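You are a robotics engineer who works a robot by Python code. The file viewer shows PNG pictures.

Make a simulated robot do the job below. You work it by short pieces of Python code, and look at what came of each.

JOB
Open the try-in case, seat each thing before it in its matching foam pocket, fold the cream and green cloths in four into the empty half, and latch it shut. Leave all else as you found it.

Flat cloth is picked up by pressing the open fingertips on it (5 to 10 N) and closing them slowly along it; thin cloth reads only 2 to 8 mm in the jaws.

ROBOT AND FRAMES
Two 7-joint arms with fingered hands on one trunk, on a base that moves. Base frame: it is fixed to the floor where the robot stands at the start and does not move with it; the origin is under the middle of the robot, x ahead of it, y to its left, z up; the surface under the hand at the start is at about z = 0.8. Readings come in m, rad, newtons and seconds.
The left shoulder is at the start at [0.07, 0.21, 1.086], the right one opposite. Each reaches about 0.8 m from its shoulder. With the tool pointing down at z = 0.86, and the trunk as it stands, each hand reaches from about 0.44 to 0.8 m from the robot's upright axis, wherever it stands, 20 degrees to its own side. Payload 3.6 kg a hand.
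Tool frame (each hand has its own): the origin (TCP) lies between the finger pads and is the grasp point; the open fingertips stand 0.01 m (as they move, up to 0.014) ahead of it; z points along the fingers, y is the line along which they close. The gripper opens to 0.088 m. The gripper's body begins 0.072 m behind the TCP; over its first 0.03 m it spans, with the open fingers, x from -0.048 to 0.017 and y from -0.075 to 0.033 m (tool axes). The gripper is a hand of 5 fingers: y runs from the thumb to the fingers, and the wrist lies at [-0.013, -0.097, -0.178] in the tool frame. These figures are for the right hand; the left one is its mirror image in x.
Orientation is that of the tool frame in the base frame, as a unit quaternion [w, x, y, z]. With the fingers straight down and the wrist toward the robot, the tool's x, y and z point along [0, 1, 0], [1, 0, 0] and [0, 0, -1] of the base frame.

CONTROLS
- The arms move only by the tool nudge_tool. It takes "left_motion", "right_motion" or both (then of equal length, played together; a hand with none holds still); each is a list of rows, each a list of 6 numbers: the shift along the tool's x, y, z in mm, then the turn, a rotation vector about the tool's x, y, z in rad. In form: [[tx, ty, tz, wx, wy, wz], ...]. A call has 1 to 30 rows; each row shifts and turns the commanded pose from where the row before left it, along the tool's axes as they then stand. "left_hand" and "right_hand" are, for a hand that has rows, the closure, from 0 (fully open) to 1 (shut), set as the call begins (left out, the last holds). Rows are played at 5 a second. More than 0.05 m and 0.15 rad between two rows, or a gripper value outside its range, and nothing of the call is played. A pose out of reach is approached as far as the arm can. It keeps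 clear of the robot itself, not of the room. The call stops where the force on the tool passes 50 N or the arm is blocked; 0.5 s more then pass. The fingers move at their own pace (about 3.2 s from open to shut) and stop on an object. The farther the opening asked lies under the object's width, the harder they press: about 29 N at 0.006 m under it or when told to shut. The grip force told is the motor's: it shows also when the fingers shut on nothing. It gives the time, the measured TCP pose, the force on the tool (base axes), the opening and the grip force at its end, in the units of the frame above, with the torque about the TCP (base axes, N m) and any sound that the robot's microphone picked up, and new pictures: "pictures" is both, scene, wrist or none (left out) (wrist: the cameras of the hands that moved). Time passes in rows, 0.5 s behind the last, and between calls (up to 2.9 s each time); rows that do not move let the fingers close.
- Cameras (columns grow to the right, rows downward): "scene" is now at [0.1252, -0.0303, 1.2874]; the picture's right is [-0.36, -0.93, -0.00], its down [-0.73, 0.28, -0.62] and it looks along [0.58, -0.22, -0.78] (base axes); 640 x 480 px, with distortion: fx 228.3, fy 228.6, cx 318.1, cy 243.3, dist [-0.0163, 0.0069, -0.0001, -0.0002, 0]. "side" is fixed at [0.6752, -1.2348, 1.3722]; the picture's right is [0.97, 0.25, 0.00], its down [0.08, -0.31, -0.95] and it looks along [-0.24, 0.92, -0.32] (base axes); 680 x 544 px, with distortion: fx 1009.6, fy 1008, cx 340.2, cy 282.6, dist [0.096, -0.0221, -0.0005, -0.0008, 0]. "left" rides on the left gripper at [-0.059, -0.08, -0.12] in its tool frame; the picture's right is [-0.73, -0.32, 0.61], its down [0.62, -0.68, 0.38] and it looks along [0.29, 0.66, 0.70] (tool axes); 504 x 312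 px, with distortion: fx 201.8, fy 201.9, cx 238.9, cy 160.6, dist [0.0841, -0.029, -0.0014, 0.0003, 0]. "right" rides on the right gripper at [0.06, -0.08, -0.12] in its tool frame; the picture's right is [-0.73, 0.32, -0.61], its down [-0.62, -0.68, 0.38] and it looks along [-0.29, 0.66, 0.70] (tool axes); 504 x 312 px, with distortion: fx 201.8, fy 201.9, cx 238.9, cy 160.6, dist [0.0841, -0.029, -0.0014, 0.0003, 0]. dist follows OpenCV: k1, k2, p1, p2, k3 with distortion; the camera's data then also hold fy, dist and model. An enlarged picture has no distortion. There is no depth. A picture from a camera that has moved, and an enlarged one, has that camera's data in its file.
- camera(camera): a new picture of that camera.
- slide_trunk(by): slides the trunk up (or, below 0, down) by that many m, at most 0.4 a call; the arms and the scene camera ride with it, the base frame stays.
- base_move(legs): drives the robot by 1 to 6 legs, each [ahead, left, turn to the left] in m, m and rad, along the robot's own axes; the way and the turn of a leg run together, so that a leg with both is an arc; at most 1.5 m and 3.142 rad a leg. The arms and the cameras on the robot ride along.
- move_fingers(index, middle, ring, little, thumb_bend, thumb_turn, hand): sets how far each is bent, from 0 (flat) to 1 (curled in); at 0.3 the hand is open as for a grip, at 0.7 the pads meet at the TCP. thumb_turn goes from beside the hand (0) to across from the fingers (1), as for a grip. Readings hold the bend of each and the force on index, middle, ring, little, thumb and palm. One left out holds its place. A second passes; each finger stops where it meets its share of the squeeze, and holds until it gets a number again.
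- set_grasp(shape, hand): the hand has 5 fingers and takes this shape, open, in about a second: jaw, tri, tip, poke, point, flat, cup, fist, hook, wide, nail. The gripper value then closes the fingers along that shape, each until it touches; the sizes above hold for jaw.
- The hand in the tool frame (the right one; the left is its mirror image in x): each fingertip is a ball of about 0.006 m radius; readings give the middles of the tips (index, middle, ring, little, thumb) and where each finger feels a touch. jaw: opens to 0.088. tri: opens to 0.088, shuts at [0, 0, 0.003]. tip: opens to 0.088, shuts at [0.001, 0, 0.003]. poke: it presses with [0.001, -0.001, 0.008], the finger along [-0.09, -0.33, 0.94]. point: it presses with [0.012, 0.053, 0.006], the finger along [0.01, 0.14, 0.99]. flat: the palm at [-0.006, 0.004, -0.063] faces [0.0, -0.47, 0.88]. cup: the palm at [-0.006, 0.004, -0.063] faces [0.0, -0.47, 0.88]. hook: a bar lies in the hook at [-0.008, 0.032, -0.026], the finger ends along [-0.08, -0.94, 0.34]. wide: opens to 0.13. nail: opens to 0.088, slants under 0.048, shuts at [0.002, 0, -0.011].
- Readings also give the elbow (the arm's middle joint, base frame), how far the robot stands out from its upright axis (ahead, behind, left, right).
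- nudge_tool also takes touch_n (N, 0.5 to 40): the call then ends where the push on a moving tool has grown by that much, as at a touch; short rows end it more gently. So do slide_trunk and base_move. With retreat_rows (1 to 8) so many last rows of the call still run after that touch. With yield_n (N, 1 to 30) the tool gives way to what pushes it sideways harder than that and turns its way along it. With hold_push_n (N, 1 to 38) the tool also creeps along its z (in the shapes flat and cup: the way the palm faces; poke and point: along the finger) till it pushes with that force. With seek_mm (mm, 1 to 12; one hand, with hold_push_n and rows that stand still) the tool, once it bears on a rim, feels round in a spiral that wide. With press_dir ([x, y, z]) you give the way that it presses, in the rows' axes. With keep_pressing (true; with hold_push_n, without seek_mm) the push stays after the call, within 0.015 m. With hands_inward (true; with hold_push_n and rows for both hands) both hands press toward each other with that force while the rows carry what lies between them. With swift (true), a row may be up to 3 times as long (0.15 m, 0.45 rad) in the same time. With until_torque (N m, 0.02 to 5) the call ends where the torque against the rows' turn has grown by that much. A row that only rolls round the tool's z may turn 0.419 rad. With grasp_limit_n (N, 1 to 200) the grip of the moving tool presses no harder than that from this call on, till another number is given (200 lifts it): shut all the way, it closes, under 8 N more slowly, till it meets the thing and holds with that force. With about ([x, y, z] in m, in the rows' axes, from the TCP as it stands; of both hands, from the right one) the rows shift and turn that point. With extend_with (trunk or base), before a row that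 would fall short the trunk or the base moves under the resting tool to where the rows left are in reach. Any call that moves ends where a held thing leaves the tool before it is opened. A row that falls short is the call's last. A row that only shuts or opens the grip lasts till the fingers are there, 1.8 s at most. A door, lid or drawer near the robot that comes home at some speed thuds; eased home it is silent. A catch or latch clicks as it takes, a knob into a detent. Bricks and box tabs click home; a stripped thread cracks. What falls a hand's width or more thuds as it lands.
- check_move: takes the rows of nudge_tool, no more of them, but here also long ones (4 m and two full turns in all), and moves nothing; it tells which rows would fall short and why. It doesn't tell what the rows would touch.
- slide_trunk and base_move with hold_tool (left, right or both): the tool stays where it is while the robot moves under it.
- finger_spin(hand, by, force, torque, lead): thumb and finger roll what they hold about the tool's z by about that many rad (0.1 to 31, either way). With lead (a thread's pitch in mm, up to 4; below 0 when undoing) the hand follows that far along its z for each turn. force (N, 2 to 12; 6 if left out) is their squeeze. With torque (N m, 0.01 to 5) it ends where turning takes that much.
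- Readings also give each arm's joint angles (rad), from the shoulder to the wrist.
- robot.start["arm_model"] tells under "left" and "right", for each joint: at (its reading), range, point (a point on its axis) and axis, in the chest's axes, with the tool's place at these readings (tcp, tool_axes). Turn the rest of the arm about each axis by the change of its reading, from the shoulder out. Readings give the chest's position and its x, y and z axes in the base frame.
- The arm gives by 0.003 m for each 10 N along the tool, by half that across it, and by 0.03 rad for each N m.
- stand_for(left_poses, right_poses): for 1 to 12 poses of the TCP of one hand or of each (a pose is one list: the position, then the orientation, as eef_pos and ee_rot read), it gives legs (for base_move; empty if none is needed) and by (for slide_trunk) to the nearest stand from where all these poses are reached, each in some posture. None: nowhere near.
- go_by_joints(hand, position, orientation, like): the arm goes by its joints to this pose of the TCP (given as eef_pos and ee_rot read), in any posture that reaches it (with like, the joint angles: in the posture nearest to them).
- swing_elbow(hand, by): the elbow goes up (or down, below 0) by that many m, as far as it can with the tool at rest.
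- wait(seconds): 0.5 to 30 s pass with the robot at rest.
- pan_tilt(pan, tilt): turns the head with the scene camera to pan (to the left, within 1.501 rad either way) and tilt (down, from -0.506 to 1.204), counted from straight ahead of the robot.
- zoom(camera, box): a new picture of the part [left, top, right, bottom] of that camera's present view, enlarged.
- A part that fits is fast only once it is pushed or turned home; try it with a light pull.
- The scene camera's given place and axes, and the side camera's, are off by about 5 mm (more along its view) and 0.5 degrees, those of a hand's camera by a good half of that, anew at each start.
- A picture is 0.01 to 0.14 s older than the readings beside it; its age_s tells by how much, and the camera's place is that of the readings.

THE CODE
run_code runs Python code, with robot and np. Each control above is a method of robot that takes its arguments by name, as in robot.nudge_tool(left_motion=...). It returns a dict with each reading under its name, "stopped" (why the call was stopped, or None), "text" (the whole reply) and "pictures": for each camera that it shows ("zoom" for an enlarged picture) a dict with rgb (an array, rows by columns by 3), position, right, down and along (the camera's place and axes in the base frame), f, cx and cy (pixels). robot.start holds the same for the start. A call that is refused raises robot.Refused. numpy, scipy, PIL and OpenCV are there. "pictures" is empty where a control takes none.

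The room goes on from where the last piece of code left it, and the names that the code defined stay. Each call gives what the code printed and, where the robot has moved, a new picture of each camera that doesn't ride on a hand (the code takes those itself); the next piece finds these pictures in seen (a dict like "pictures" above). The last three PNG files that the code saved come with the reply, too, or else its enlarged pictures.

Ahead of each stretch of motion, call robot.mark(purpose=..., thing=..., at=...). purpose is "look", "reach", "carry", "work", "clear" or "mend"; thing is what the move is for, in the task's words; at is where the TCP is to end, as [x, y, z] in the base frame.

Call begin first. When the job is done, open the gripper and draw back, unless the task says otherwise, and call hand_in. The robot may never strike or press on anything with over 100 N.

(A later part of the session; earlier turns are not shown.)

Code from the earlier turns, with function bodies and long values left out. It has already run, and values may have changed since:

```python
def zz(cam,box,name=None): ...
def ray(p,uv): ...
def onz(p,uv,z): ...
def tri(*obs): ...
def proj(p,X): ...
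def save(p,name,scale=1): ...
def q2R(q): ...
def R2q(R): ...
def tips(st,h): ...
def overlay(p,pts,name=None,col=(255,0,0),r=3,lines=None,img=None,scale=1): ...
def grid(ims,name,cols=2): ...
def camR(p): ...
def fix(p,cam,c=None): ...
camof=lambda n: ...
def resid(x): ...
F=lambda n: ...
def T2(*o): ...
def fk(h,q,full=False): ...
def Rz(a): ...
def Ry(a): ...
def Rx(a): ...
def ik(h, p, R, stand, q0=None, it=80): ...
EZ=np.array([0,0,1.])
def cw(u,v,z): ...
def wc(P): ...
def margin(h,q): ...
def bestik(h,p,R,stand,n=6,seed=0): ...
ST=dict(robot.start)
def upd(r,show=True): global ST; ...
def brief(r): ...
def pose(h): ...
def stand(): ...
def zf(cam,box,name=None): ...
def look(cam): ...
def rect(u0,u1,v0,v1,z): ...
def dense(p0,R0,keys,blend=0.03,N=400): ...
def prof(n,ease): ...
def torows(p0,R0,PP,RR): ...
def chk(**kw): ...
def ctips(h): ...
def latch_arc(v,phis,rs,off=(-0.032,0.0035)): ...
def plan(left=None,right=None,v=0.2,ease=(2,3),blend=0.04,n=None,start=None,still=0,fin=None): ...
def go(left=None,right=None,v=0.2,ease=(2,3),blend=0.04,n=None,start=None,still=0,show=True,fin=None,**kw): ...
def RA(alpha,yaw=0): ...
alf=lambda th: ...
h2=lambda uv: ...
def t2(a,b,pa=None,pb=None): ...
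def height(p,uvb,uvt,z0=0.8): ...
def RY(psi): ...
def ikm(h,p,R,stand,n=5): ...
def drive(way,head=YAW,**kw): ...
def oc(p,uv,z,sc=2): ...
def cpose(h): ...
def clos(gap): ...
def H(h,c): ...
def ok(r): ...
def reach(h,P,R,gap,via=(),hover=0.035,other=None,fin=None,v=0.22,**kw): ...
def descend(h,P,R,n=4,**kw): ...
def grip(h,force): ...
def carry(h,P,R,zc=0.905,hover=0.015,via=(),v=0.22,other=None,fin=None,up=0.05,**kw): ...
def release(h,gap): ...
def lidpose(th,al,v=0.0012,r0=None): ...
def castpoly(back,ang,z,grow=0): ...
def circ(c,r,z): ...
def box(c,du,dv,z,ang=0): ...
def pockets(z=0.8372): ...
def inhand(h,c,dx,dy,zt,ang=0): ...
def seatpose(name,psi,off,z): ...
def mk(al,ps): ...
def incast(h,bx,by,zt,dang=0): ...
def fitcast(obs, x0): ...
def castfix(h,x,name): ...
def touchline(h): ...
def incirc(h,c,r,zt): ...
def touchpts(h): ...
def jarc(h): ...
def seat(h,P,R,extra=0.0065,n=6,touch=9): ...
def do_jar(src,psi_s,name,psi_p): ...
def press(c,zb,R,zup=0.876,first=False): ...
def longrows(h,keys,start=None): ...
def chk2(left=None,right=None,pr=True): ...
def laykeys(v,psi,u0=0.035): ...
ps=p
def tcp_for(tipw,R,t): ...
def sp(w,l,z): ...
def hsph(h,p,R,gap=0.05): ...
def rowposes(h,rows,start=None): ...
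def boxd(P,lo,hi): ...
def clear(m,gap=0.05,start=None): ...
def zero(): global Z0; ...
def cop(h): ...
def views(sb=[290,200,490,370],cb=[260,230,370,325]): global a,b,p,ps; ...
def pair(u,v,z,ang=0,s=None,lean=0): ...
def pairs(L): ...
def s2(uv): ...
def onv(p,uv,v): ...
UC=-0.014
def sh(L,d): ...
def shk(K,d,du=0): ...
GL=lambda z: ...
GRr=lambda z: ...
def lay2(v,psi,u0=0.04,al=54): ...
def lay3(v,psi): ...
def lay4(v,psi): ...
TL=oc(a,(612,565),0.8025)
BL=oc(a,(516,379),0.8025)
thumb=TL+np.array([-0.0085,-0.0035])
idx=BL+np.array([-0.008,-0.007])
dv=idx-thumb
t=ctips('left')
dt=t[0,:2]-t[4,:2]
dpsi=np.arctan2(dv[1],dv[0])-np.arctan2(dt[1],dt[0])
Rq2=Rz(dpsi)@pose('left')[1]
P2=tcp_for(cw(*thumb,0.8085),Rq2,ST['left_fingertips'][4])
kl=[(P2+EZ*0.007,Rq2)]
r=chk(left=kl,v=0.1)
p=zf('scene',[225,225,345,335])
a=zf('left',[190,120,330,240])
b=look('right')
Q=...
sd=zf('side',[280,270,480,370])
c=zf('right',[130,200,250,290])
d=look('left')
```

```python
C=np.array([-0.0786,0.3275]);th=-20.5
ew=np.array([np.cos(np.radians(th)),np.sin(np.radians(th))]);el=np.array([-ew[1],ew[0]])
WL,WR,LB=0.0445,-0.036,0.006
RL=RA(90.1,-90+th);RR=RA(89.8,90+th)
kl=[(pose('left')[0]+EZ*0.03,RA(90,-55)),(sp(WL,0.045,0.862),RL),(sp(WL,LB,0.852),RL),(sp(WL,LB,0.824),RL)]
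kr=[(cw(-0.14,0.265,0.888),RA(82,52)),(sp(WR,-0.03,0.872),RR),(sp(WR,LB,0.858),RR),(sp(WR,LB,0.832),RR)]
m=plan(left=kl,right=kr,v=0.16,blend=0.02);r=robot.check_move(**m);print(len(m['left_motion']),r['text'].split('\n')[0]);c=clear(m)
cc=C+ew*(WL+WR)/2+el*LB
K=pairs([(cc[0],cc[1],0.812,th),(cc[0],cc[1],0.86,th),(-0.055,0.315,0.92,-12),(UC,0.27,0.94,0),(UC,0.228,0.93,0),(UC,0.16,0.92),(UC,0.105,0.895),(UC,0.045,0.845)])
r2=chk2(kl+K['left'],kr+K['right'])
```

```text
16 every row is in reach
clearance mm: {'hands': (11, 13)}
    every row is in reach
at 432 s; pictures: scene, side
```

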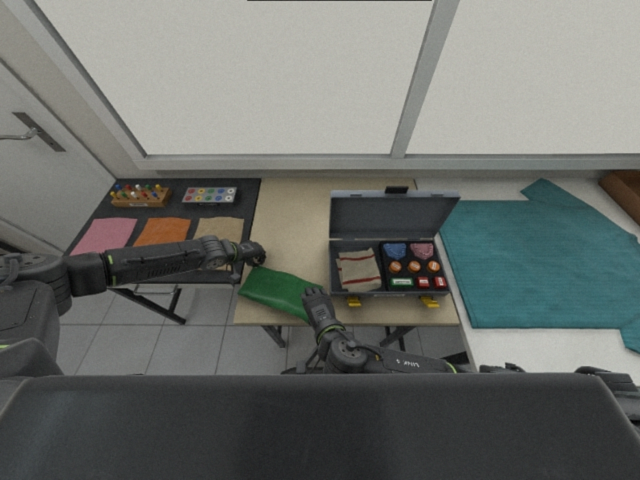

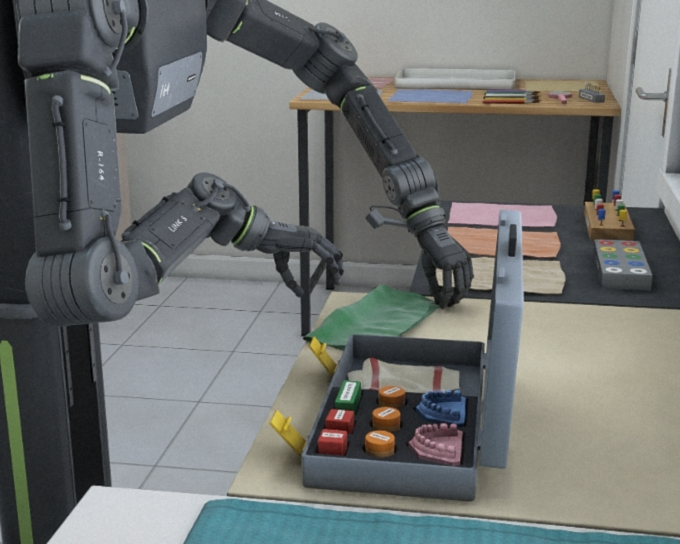

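```python
robot.mark(purpose='reach',thing='green cloth',at=[float(x) for x in sp(WR,LB,0.811)])
r=go(left=kl,right=kr,v=0.16,blend=0.02,left_hand=clos(0.05),right_hand=clos(0.05))
if r['stopped'] is None and np.linalg.norm(pose('left')[0]-kl[-1][0])<0.004 and np.linalg.norm(pose('right')[0]-kr[-1][0])<0.004:
    zero()
    go(left=[(sp(WL,LB,0.812),RL)],right=[(sp(WR,LB,0.812),RR)],n=4,ease=(1,2),still=4,hold_push_n=9)
    cop('left');cop('right');print(ctips('left'),ctips('right'))
views([270,200,470,370],[225,225,345,335])
```

```text
L [0.3957 0.1847 0.8232] case [-0.0349  0.3178  0.8232] F [0.5, -0.4, 0.0] gap 0.05 grip 0.1 ff [0.0, 0.0, 0.0, 0.0, 0.1, 0.0]
R [0.318  0.2051 0.8322] case [-0.1102  0.3459  0.8322] F [-0.2, -1.1, -0.4] gap 0.05 grip 0.0 ff [0.1, 0.0, 0.1, 0.0, 0.0, 0.0]
  > left joints allow a turn about the tool's z of: [2.269, -0.524]
  > right joints allow a turn about the tool's z of: [1.047, -1.396]
  err left [-0.145   0.2501 -0.8   ] mm  q [1.093, 0.649, -1.789, 1.454, 1.963, -0.806, -1.463]
  err right [0.0022 0.1546 0.2   ] mm  q [0.712, 0.222, -1.534, 1.663, 0.524, -0.871, 0.326]
L [0.396  0.1843 0.8115] case [-0.0347  0.3174  0.8115] F [-0.4, 1.1, 8.7] gap 0.0495 grip 0.0 ff [0.0, 0.0, 0.0, 0.1, 0.1, 0.0]
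R [0.3173 0.2057 0.81  ] case [-0.1108  0.3465  0.81  ] F [1.1, -1.7, 8.8] gap 0.0518 grip 0.2 ff [0.0, 0.1, 0.0, 0.0, 0.1, 0.0]
  > left joints allow a turn about the tool's z of: [2.269, -0.524]
  > right joints allow a turn about the tool's z of: [1.047, -1.222]
  err left [ 0.155  -0.1499 -0.5   ] mm  q [1.054, 0.628, -1.765, 1.396, 1.979, -0.815, -1.501]
  err right [-0.6978  0.7546 -2.    ] mm  q [0.684, 0.204, -1.543, 1.587, 0.511, -0.812, 0.3]
left push 8.7 cop x,y mm 20 23
right push 9.2 cop x,y mm 6 -12
[[-0.0513  0.2887  0.8076]
 [-0.0365  0.2855  0.8075]
 [-0.0237  0.2799  0.8112]
 [-0.0126  0.2744  0.8223]
 [-0.0243  0.3467  0.8094]] [[-0.1045  0.3773  0.807 ]
 [-0.0917  0.3722  0.8068]
 [-0.078   0.3671  0.8105]
 [-0.0657  0.3642  0.821 ]
 [-0.1223  0.3166  0.807 ]]
at 438 s; pictures: scene, side, h.png, z.png, z2.png
```

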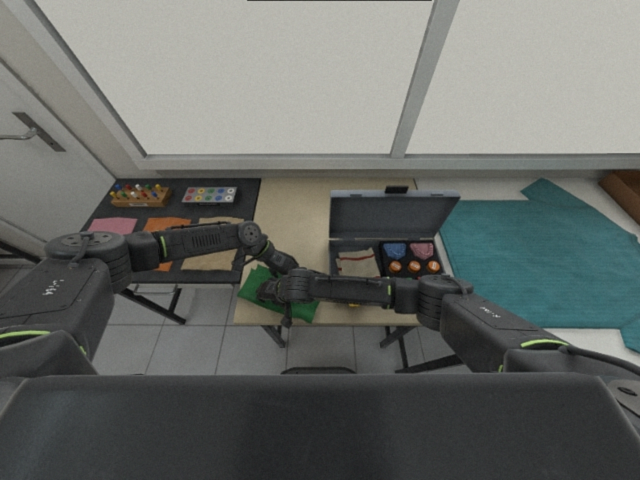

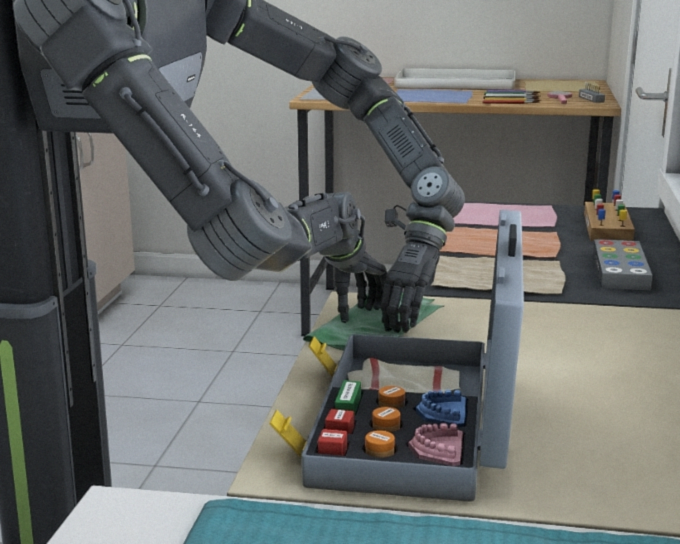

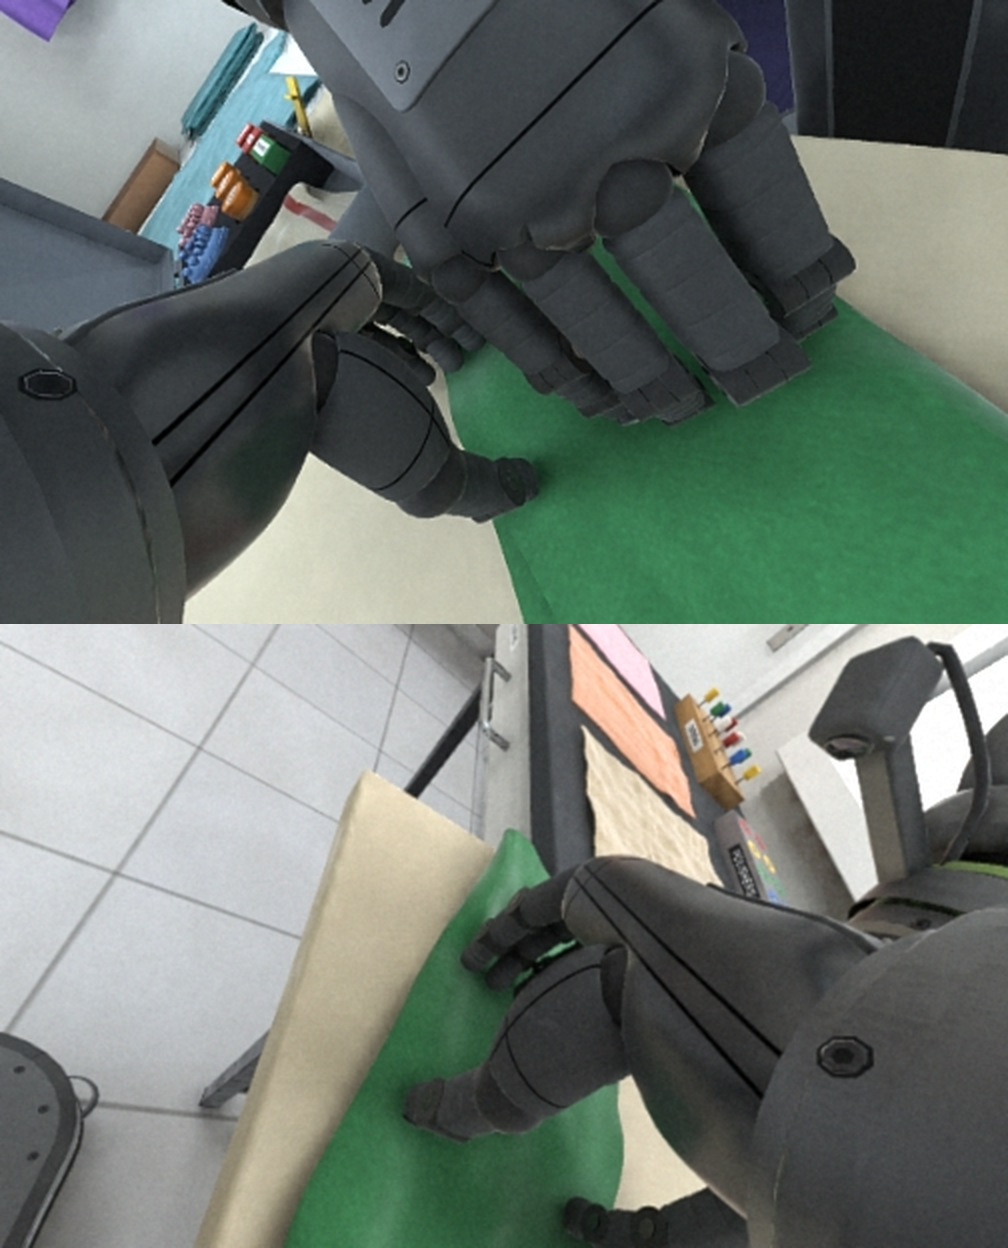

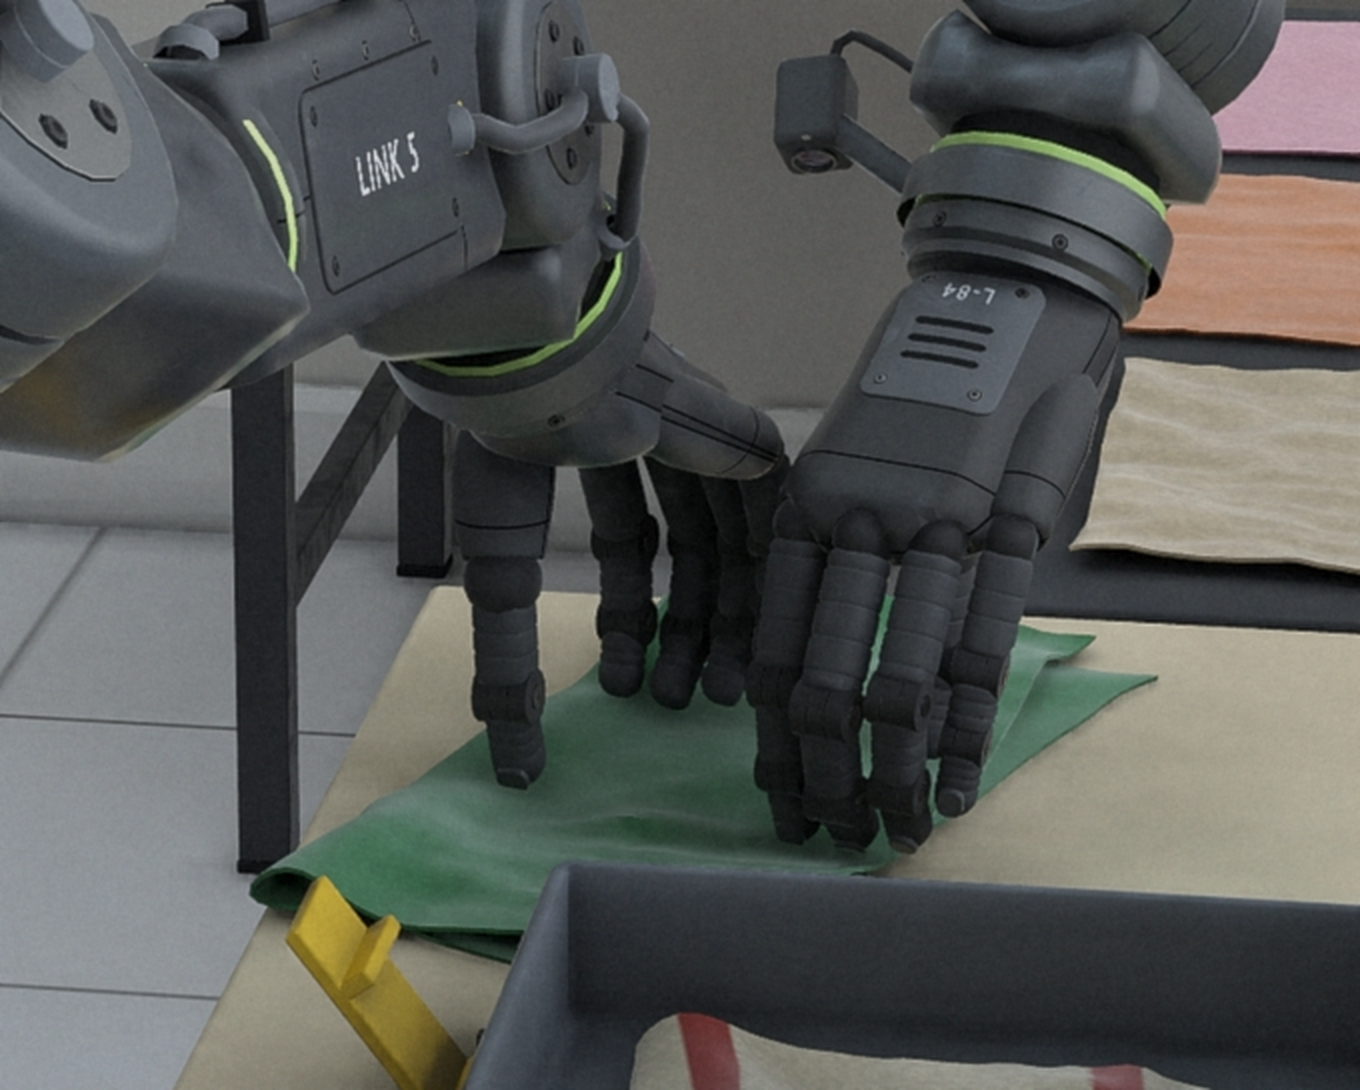

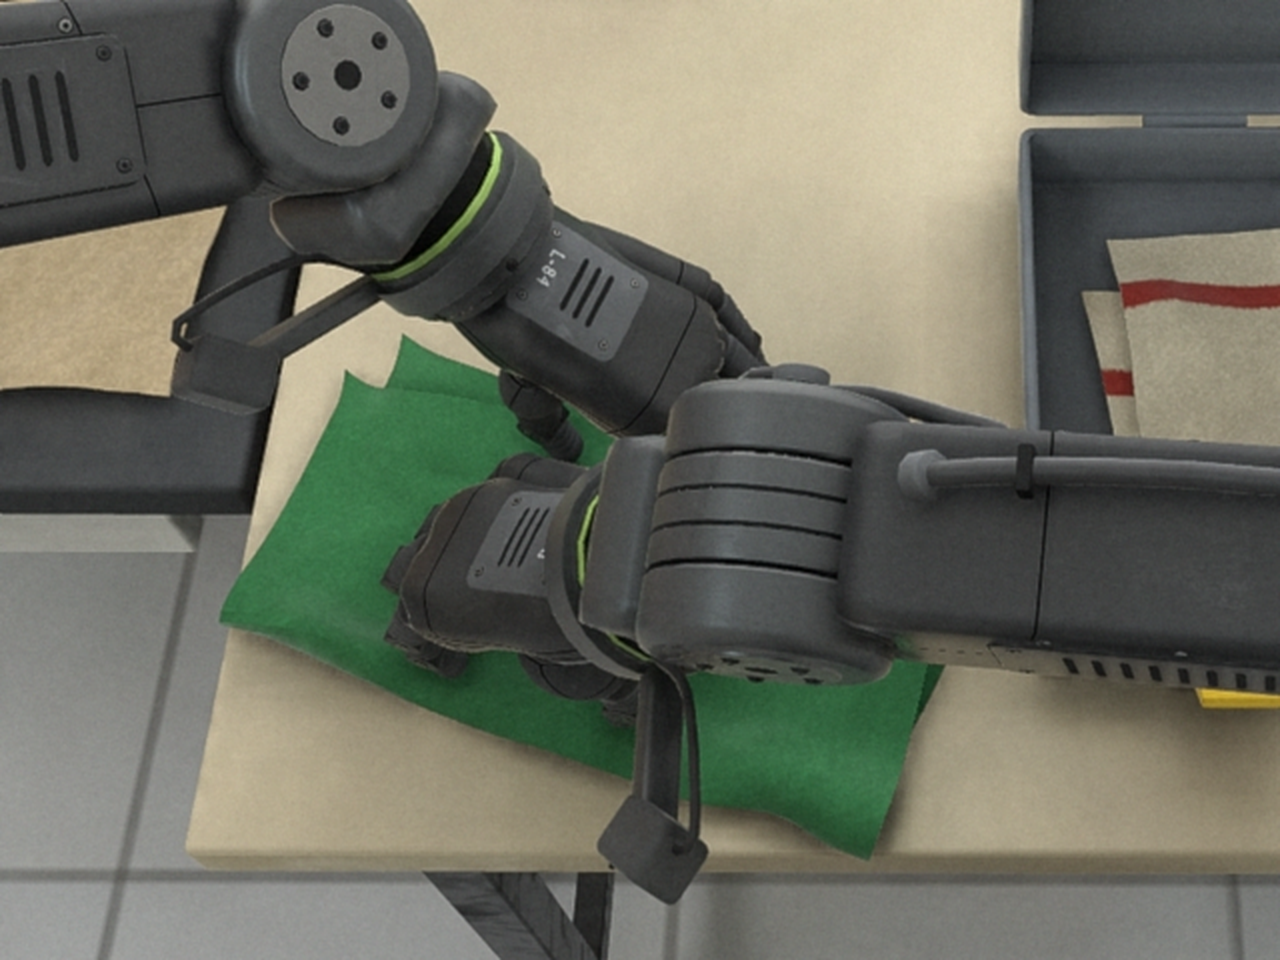

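```python
robot.mark(purpose='work',thing='green cloth',at=[float(x) for x in sp(WR,LB,0.81)])
r=upd(robot.nudge_tool(left_motion=[[0,0,0.25,-0.008,0,0]]+[[0,0,0.06,0.0002,0,0]]*7+[[0]*6]*3,right_motion=[[0,0,0.1,0.001,0,0]]+[[0,0,0.06,0.0003,0,0]]*7+[[0]*6]*3,left_hand=1,right_hand=1,hold_push_n=9,grasp_limit_n=20))
print(ctips('left'),ctips('right'))
views([270,200,470,370],[225,225,345,335])
```

```text
L [0.3955 0.1844 0.8111] case [-0.0352  0.3175  0.8111] F [-0.6, -0.9, 7.6] gap 0.0023 grip 19.9 ff [0.0, 0.0, 0.0, 0.1, 0.0, 0.1]
R [0.3178 0.2054 0.8099] case [-0.1104  0.3462  0.8099] F [0.7, -1.5, 9.2] gap 0.0004 grip 20.4 ff [0.1, 0.0, 0.1, 0.0, 0.0, 0.1]
  > left joints allow a turn about the tool's z of: [2.269, -0.524]
  > right joints allow a turn about the tool's z of: [1.047, -1.222]
[[-0.0417  0.3178  0.8086]
 [-0.0279  0.3124  0.8087]
 [-0.0135  0.311   0.811 ]
 [-0.0019  0.305   0.8213]
 [-0.0327  0.3286  0.8096]] [[-0.1137  0.3487  0.8064]
 [-0.1014  0.3461  0.8071]
 [-0.0874  0.3389  0.8096]
 [-0.0777  0.3341  0.8198]
 [-0.1117  0.3348  0.8083]]
at 441 s; pictures: scene, side, h.png, z.png, z2.png
```

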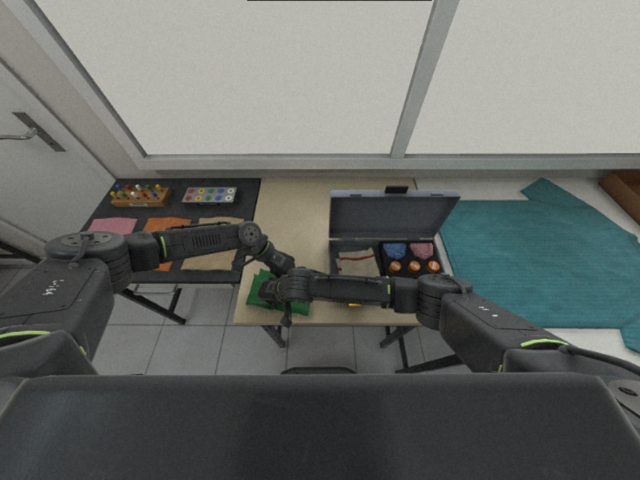

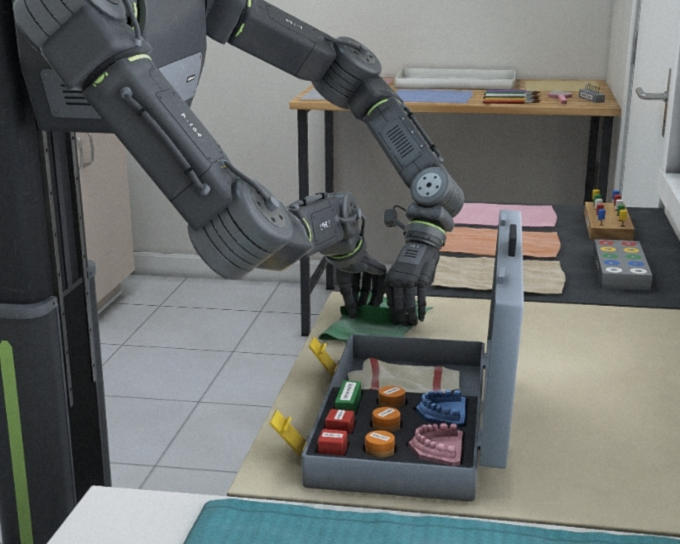

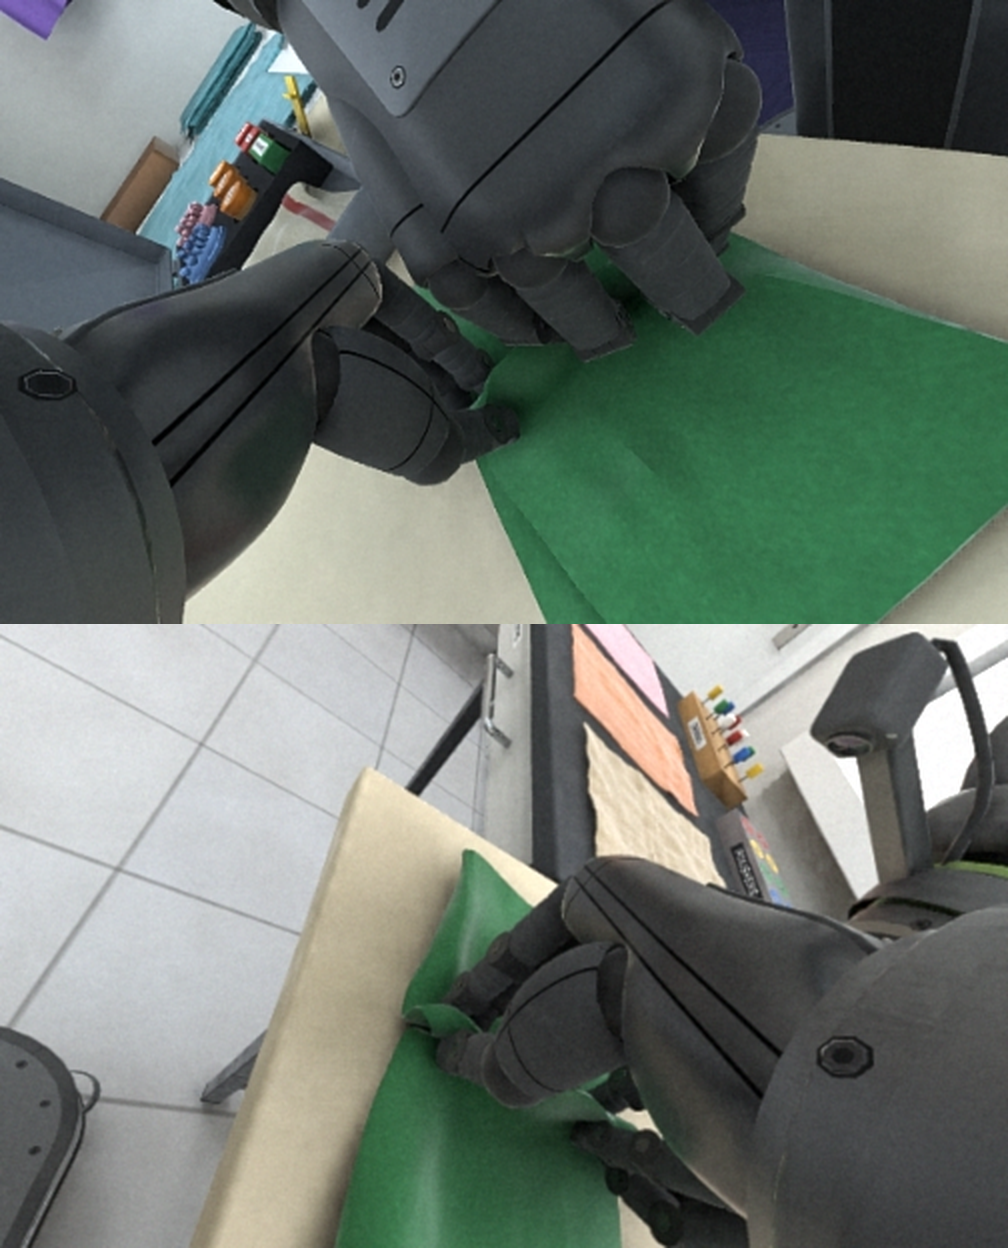

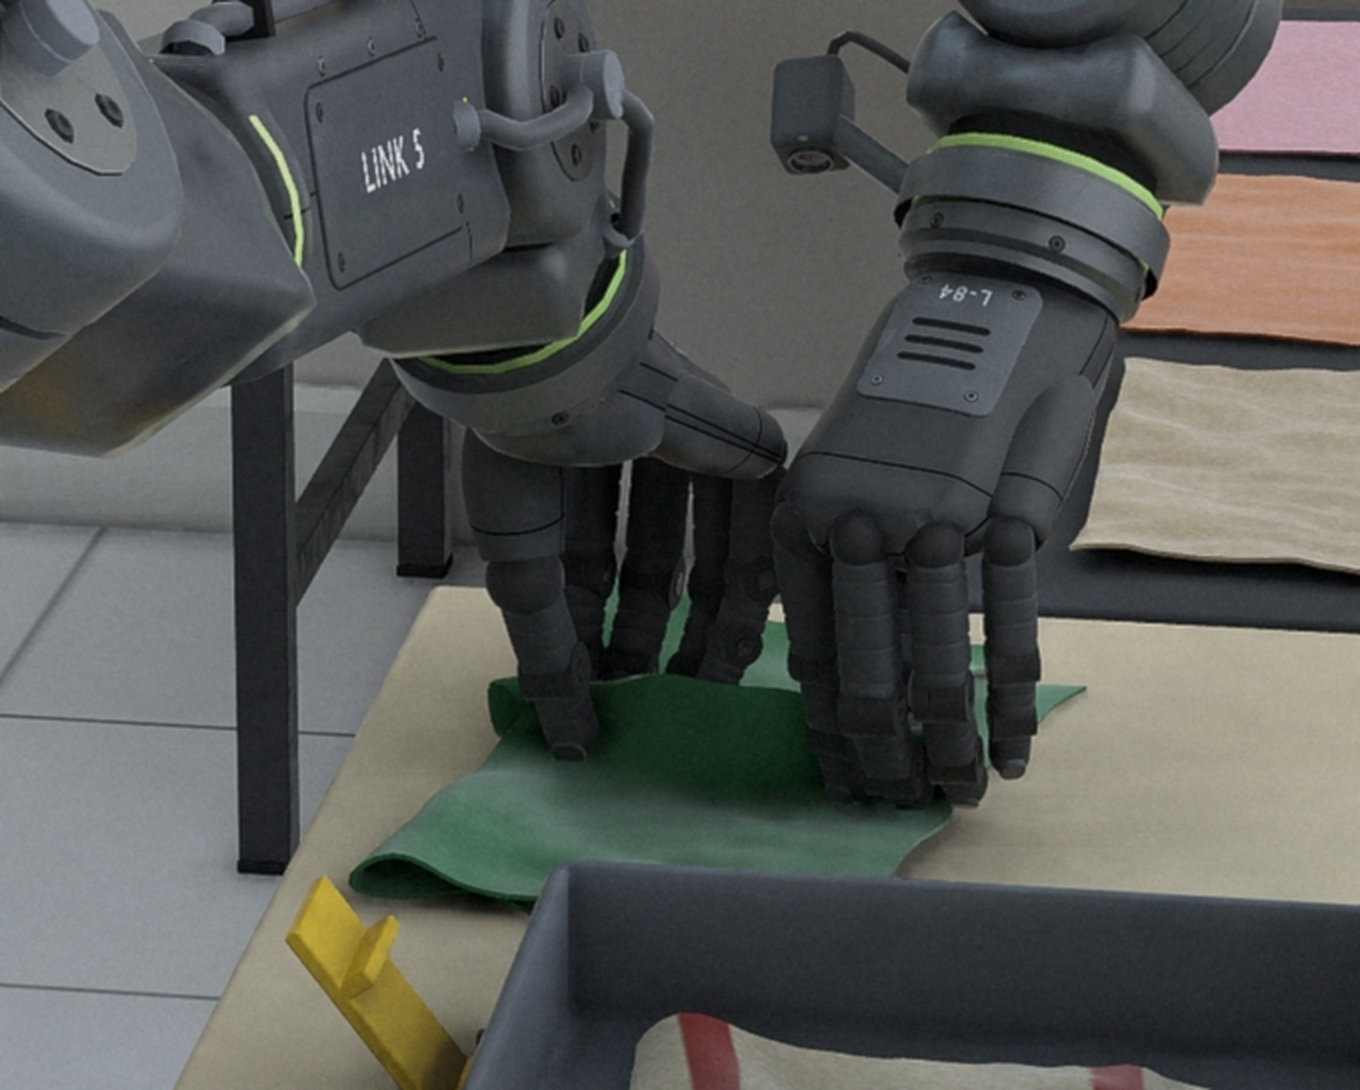

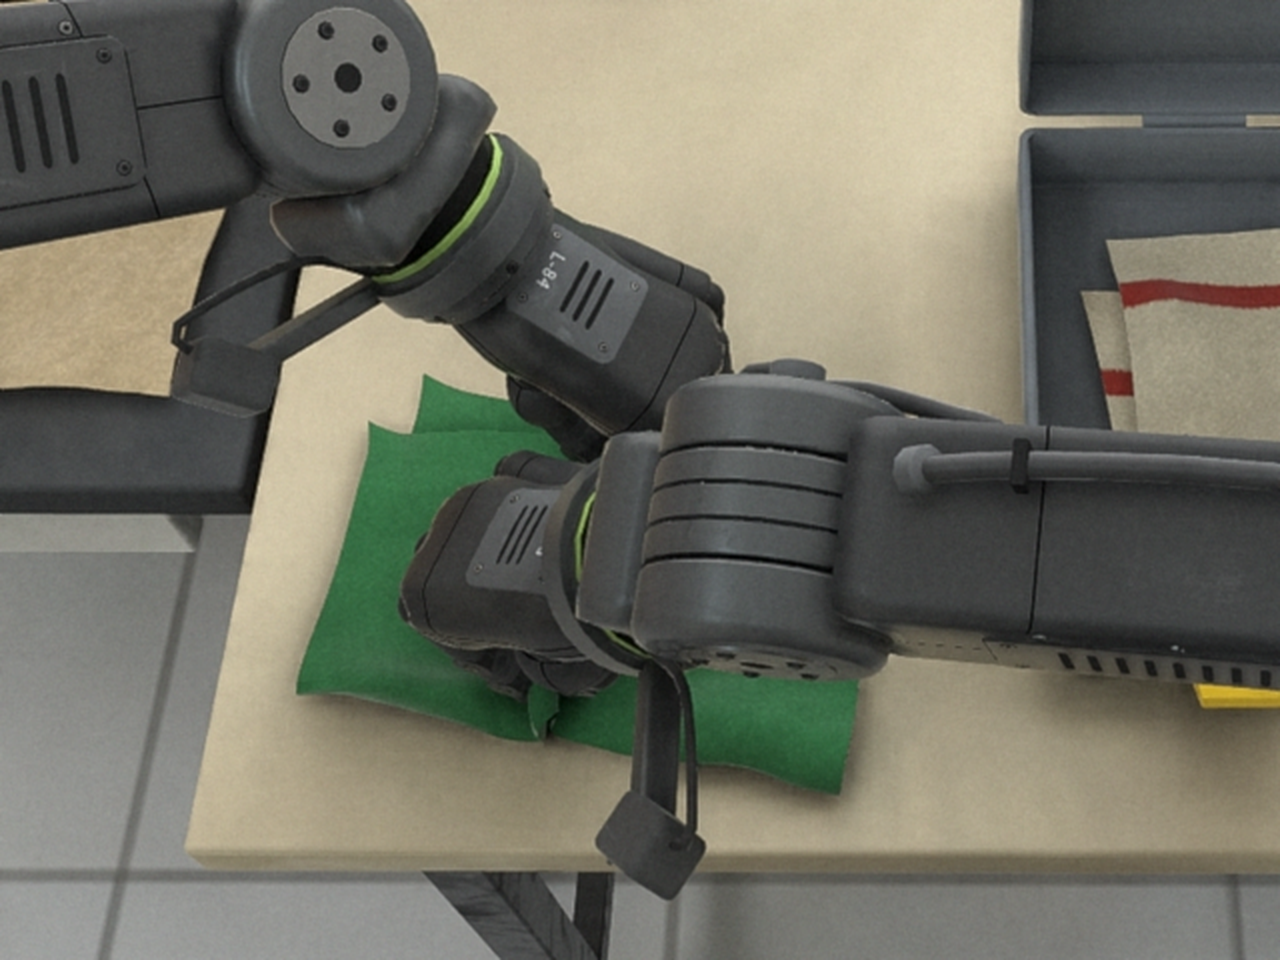

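```python
cc=(wc(pose('left')[0])+wc(pose('right')[0]))[:2]/2
K=pairs([(cc[0],cc[1],0.855,th),(-0.055,0.315,0.92,-14),(UC-0.002,0.255,0.95,-3)])
r=chk(**K,v=0.1);c=clear(plan(**K,v=0.1),0)
if 'every row' in r['text'] and c>0.005:
    robot.mark(purpose='carry',thing='green cloth',at=[float(x) for x in cw(-0.056,0.045,0.845)])
    go(**K,v=0.1)
views([290,200,490,370],[245,200,365,310])
```

```text
13 rows: every row is in reach
left fingertips at the last pose, as now bent (base frame): [[0.456, 0.124, 0.945], [0.471, 0.126, 0.946], [0.484, 0.129, 0.949], [0.496, 0.128, 0.959], [0.458, 0.137, 0.947]]
right fingertips at the last pose, as now bent (base frame): [[0.376, 0.122, 0.946], [0.387, 0.124, 0.946], [0.405, 0.124, 0.948], [0.416, 0.123, 0.959], [0.385, 0.111, 0.947]]
clearance mm: {'hands': (8, 7)}
L [0.4608 0.1258 0.9488] case [0.0239 0.2527 0.9488] F [-1.5, -0.7, -0.5] gap 0.0 grip 20.0 ff [0.1, 0.0, 0.0, 0.1, 0.1, 0.0]
R [0.3816 0.1207 0.9491] case [-0.0554  0.2555  0.9491] F [1.9, -0.4, -1.7] gap 0.0 grip 20.2 ff [0.0, 0.0, 0.1, 0.0, 0.0, 0.0]
  > left joints allow a turn about the tool's z of: [1.396, -0.349]
  > right joints allow a turn about the tool's z of: [1.047, -1.222]
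  err left [-0.2362 -0.2451 -1.2   ] mm  q [1.342, 0.597, -1.747, 1.588, 1.869, -0.775, -0.864]
  err right [ 0.9711 -1.4828 -0.9   ] mm  q [1.011, 0.503, -1.426, 1.871, 1.208, -0.948, -0.239]
at 445 s; pictures: scene, side, h.png, z.png, z2.png
```

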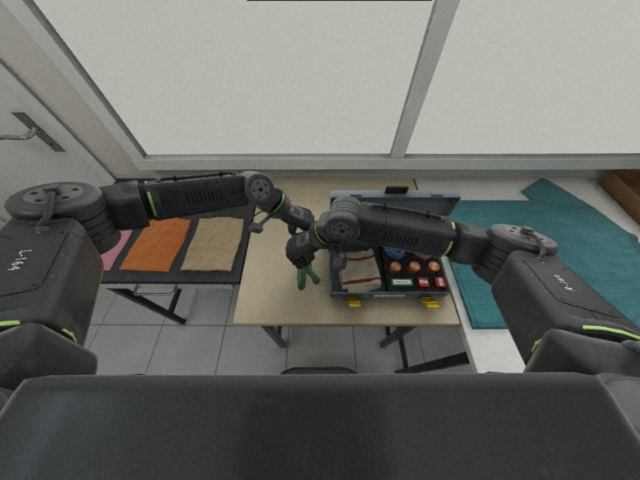

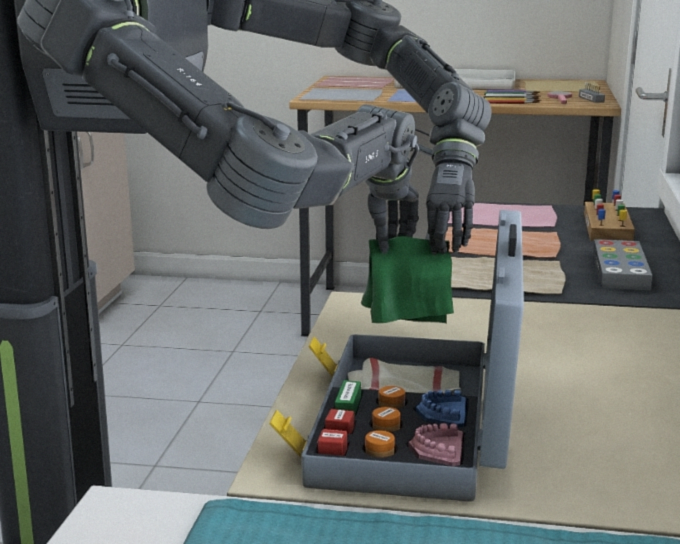

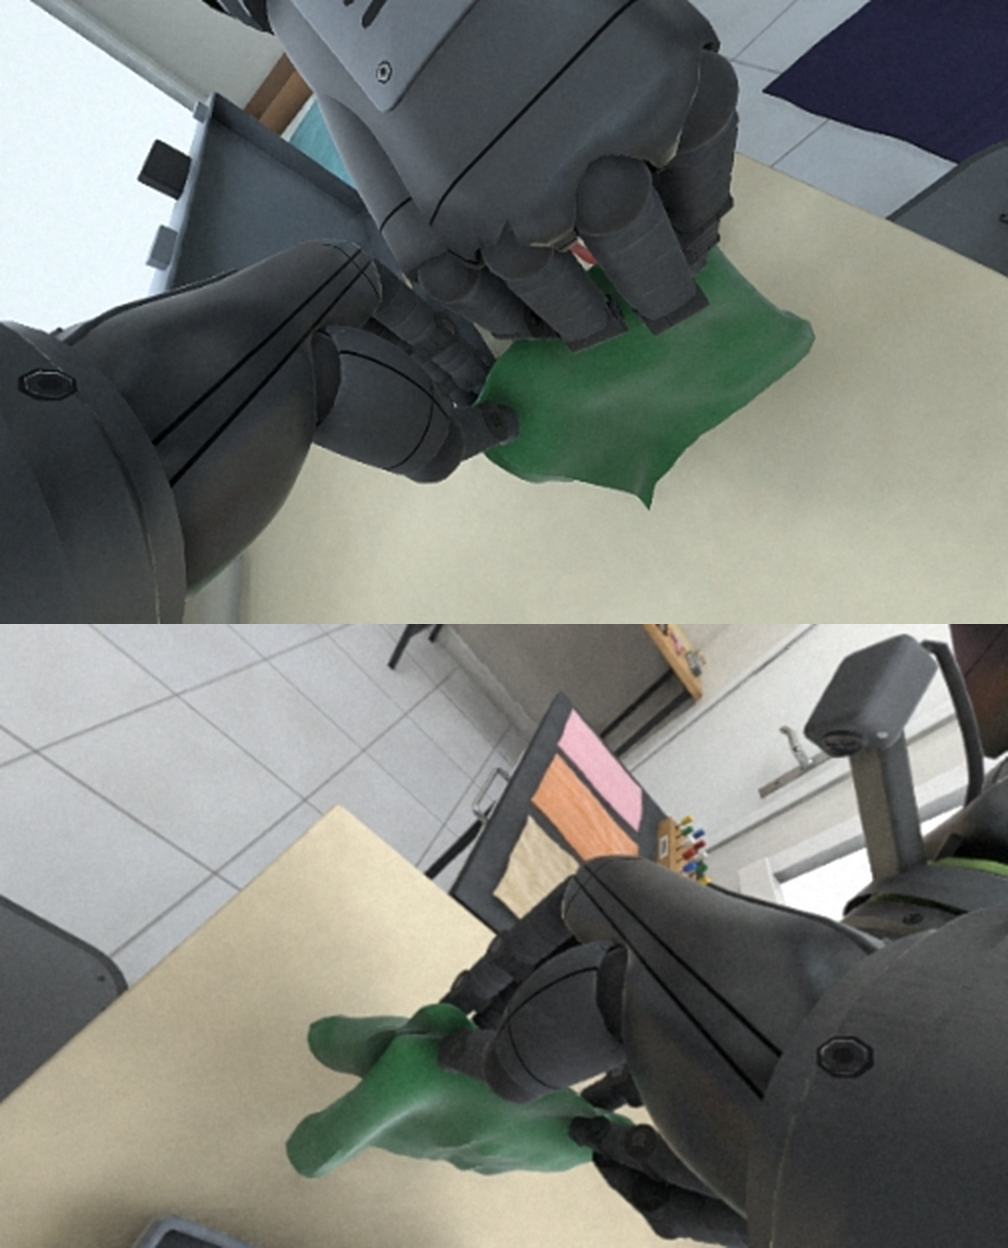

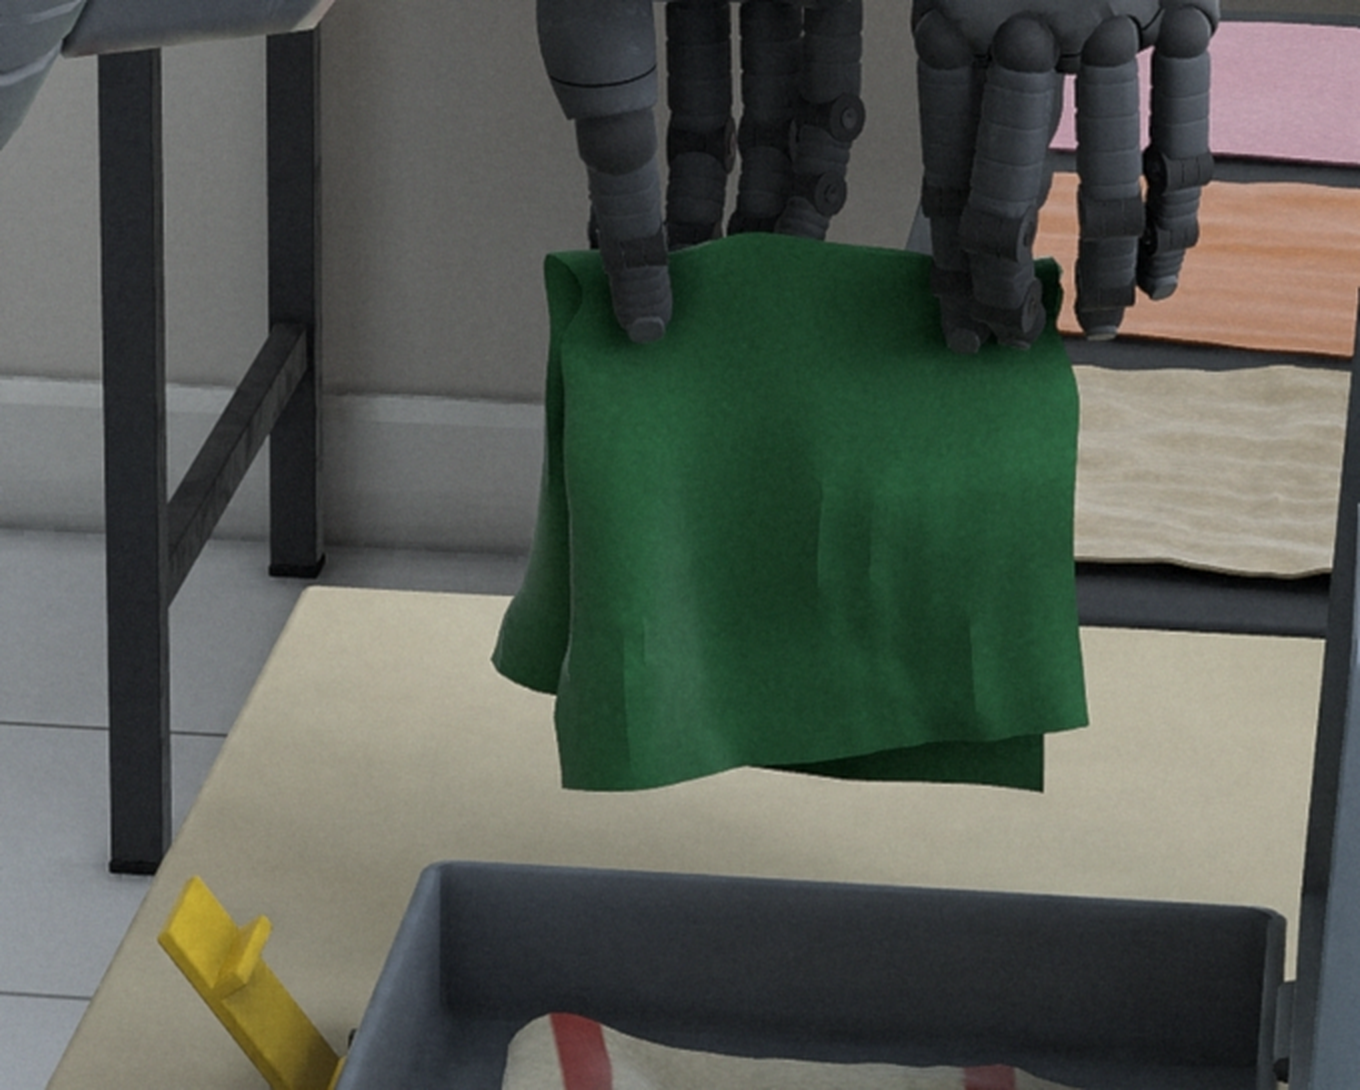

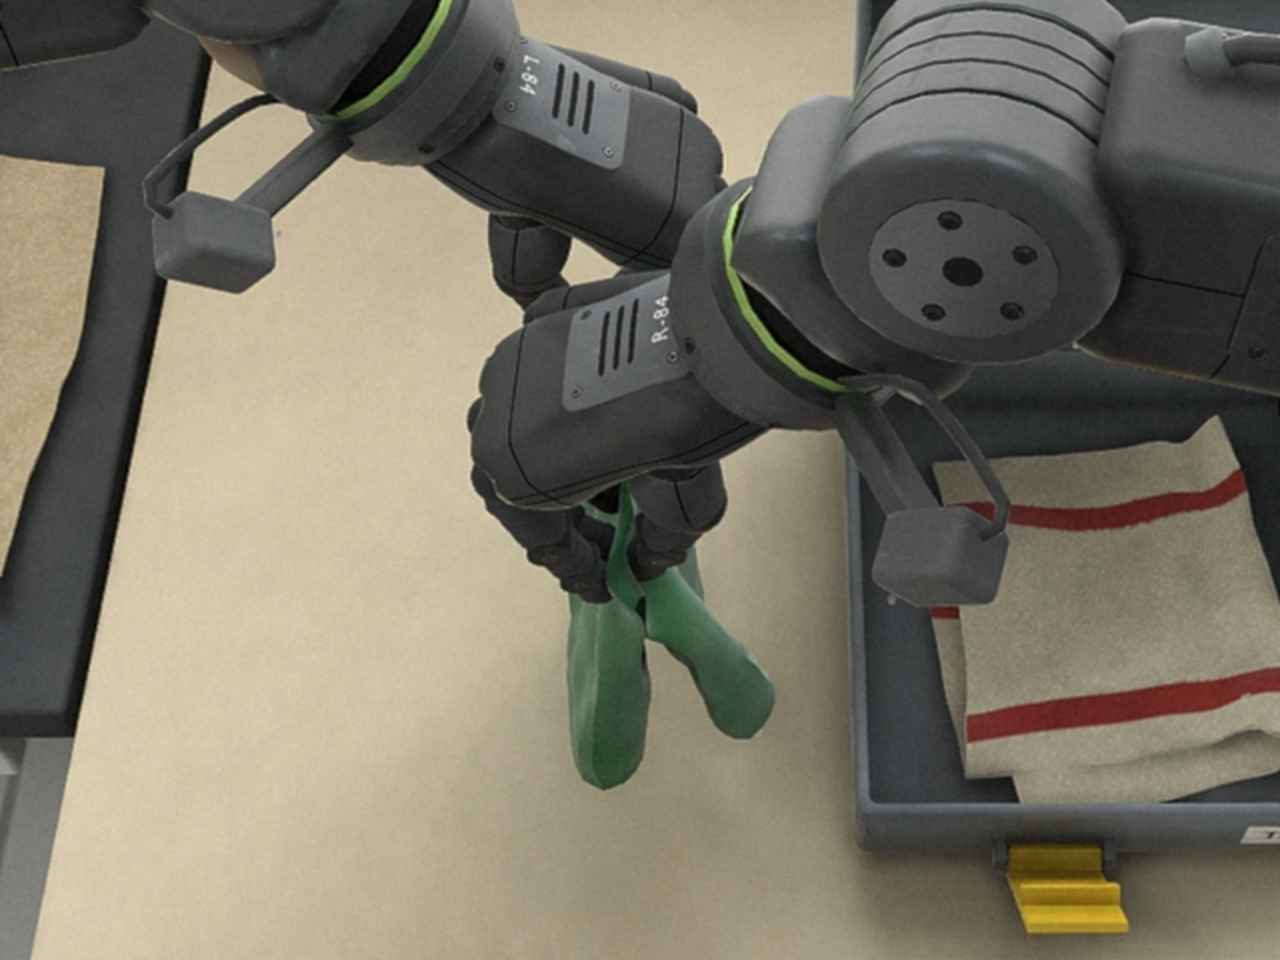

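```python
for nm,uv,v in[('near L',(492,660),0.26),('near R',(562,788),0.22),('far R top',(1088,725),0.235),('far R in',(1044,792),0.245),('ridge near',(545,260),0.255)]: print(nm,onv(ps,uv,v))
sd=look('side');w=pose('left')[0]+pose('left')[1]@np.array([0.013,-0.097,-0.178]);print('wrist',wc(w),onv(sd,(491*2,120*2),wc(w)[1]))
UC=-0.008
LAY=[(UC,0.238,0.924,-2),(UC,0.16,0.917,-1),(UC,0.105,0.892,0),(UC,0.066,0.862,0),(UC,0.043,0.841,0)]
K=pairs(LAY)
r=chk(**K,v=0.08,blend=0.02);c=clear(plan(**K,v=0.08,blend=0.02),0)
```

```text
near L [-0.0893  0.26    0.8572]
near R [-0.068   0.22    0.8422]
far R top [0.0485 0.235  0.8578]
far R in [0.0387 0.245  0.8373]
ridge near [-0.0767  0.255   0.9553]
wrist [0.0431 0.3494 1.1264] [0.0879 0.3494 1.1155]
19 rows: every row is in reach
left fingertips at the last pose, as now bent (base frame): [[0.486, -0.084, 0.836], [0.497, -0.081, 0.837], [0.513, -0.078, 0.84], [0.525, -0.078, 0.85], [0.486, -0.07, 0.838]]
right fingertips at the last pose, as now bent (base frame): [[0.404, -0.088, 0.838], [0.418, -0.086, 0.837], [0.433, -0.087, 0.84], [0.445, -0.086, 0.851], [0.413, -0.1, 0.839]]
clearance mm: {'hands': (10, 0), 'l-lid': (4, 17), 'l-wB': (17, 18), 'l-foam': (24, 18), 'l-things': (27, 18), 'r-wF': (29, 18), 'r-foam': (22, 18), 'r-things': (23, 18)}
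at 445 s; pictures: scene, side
```

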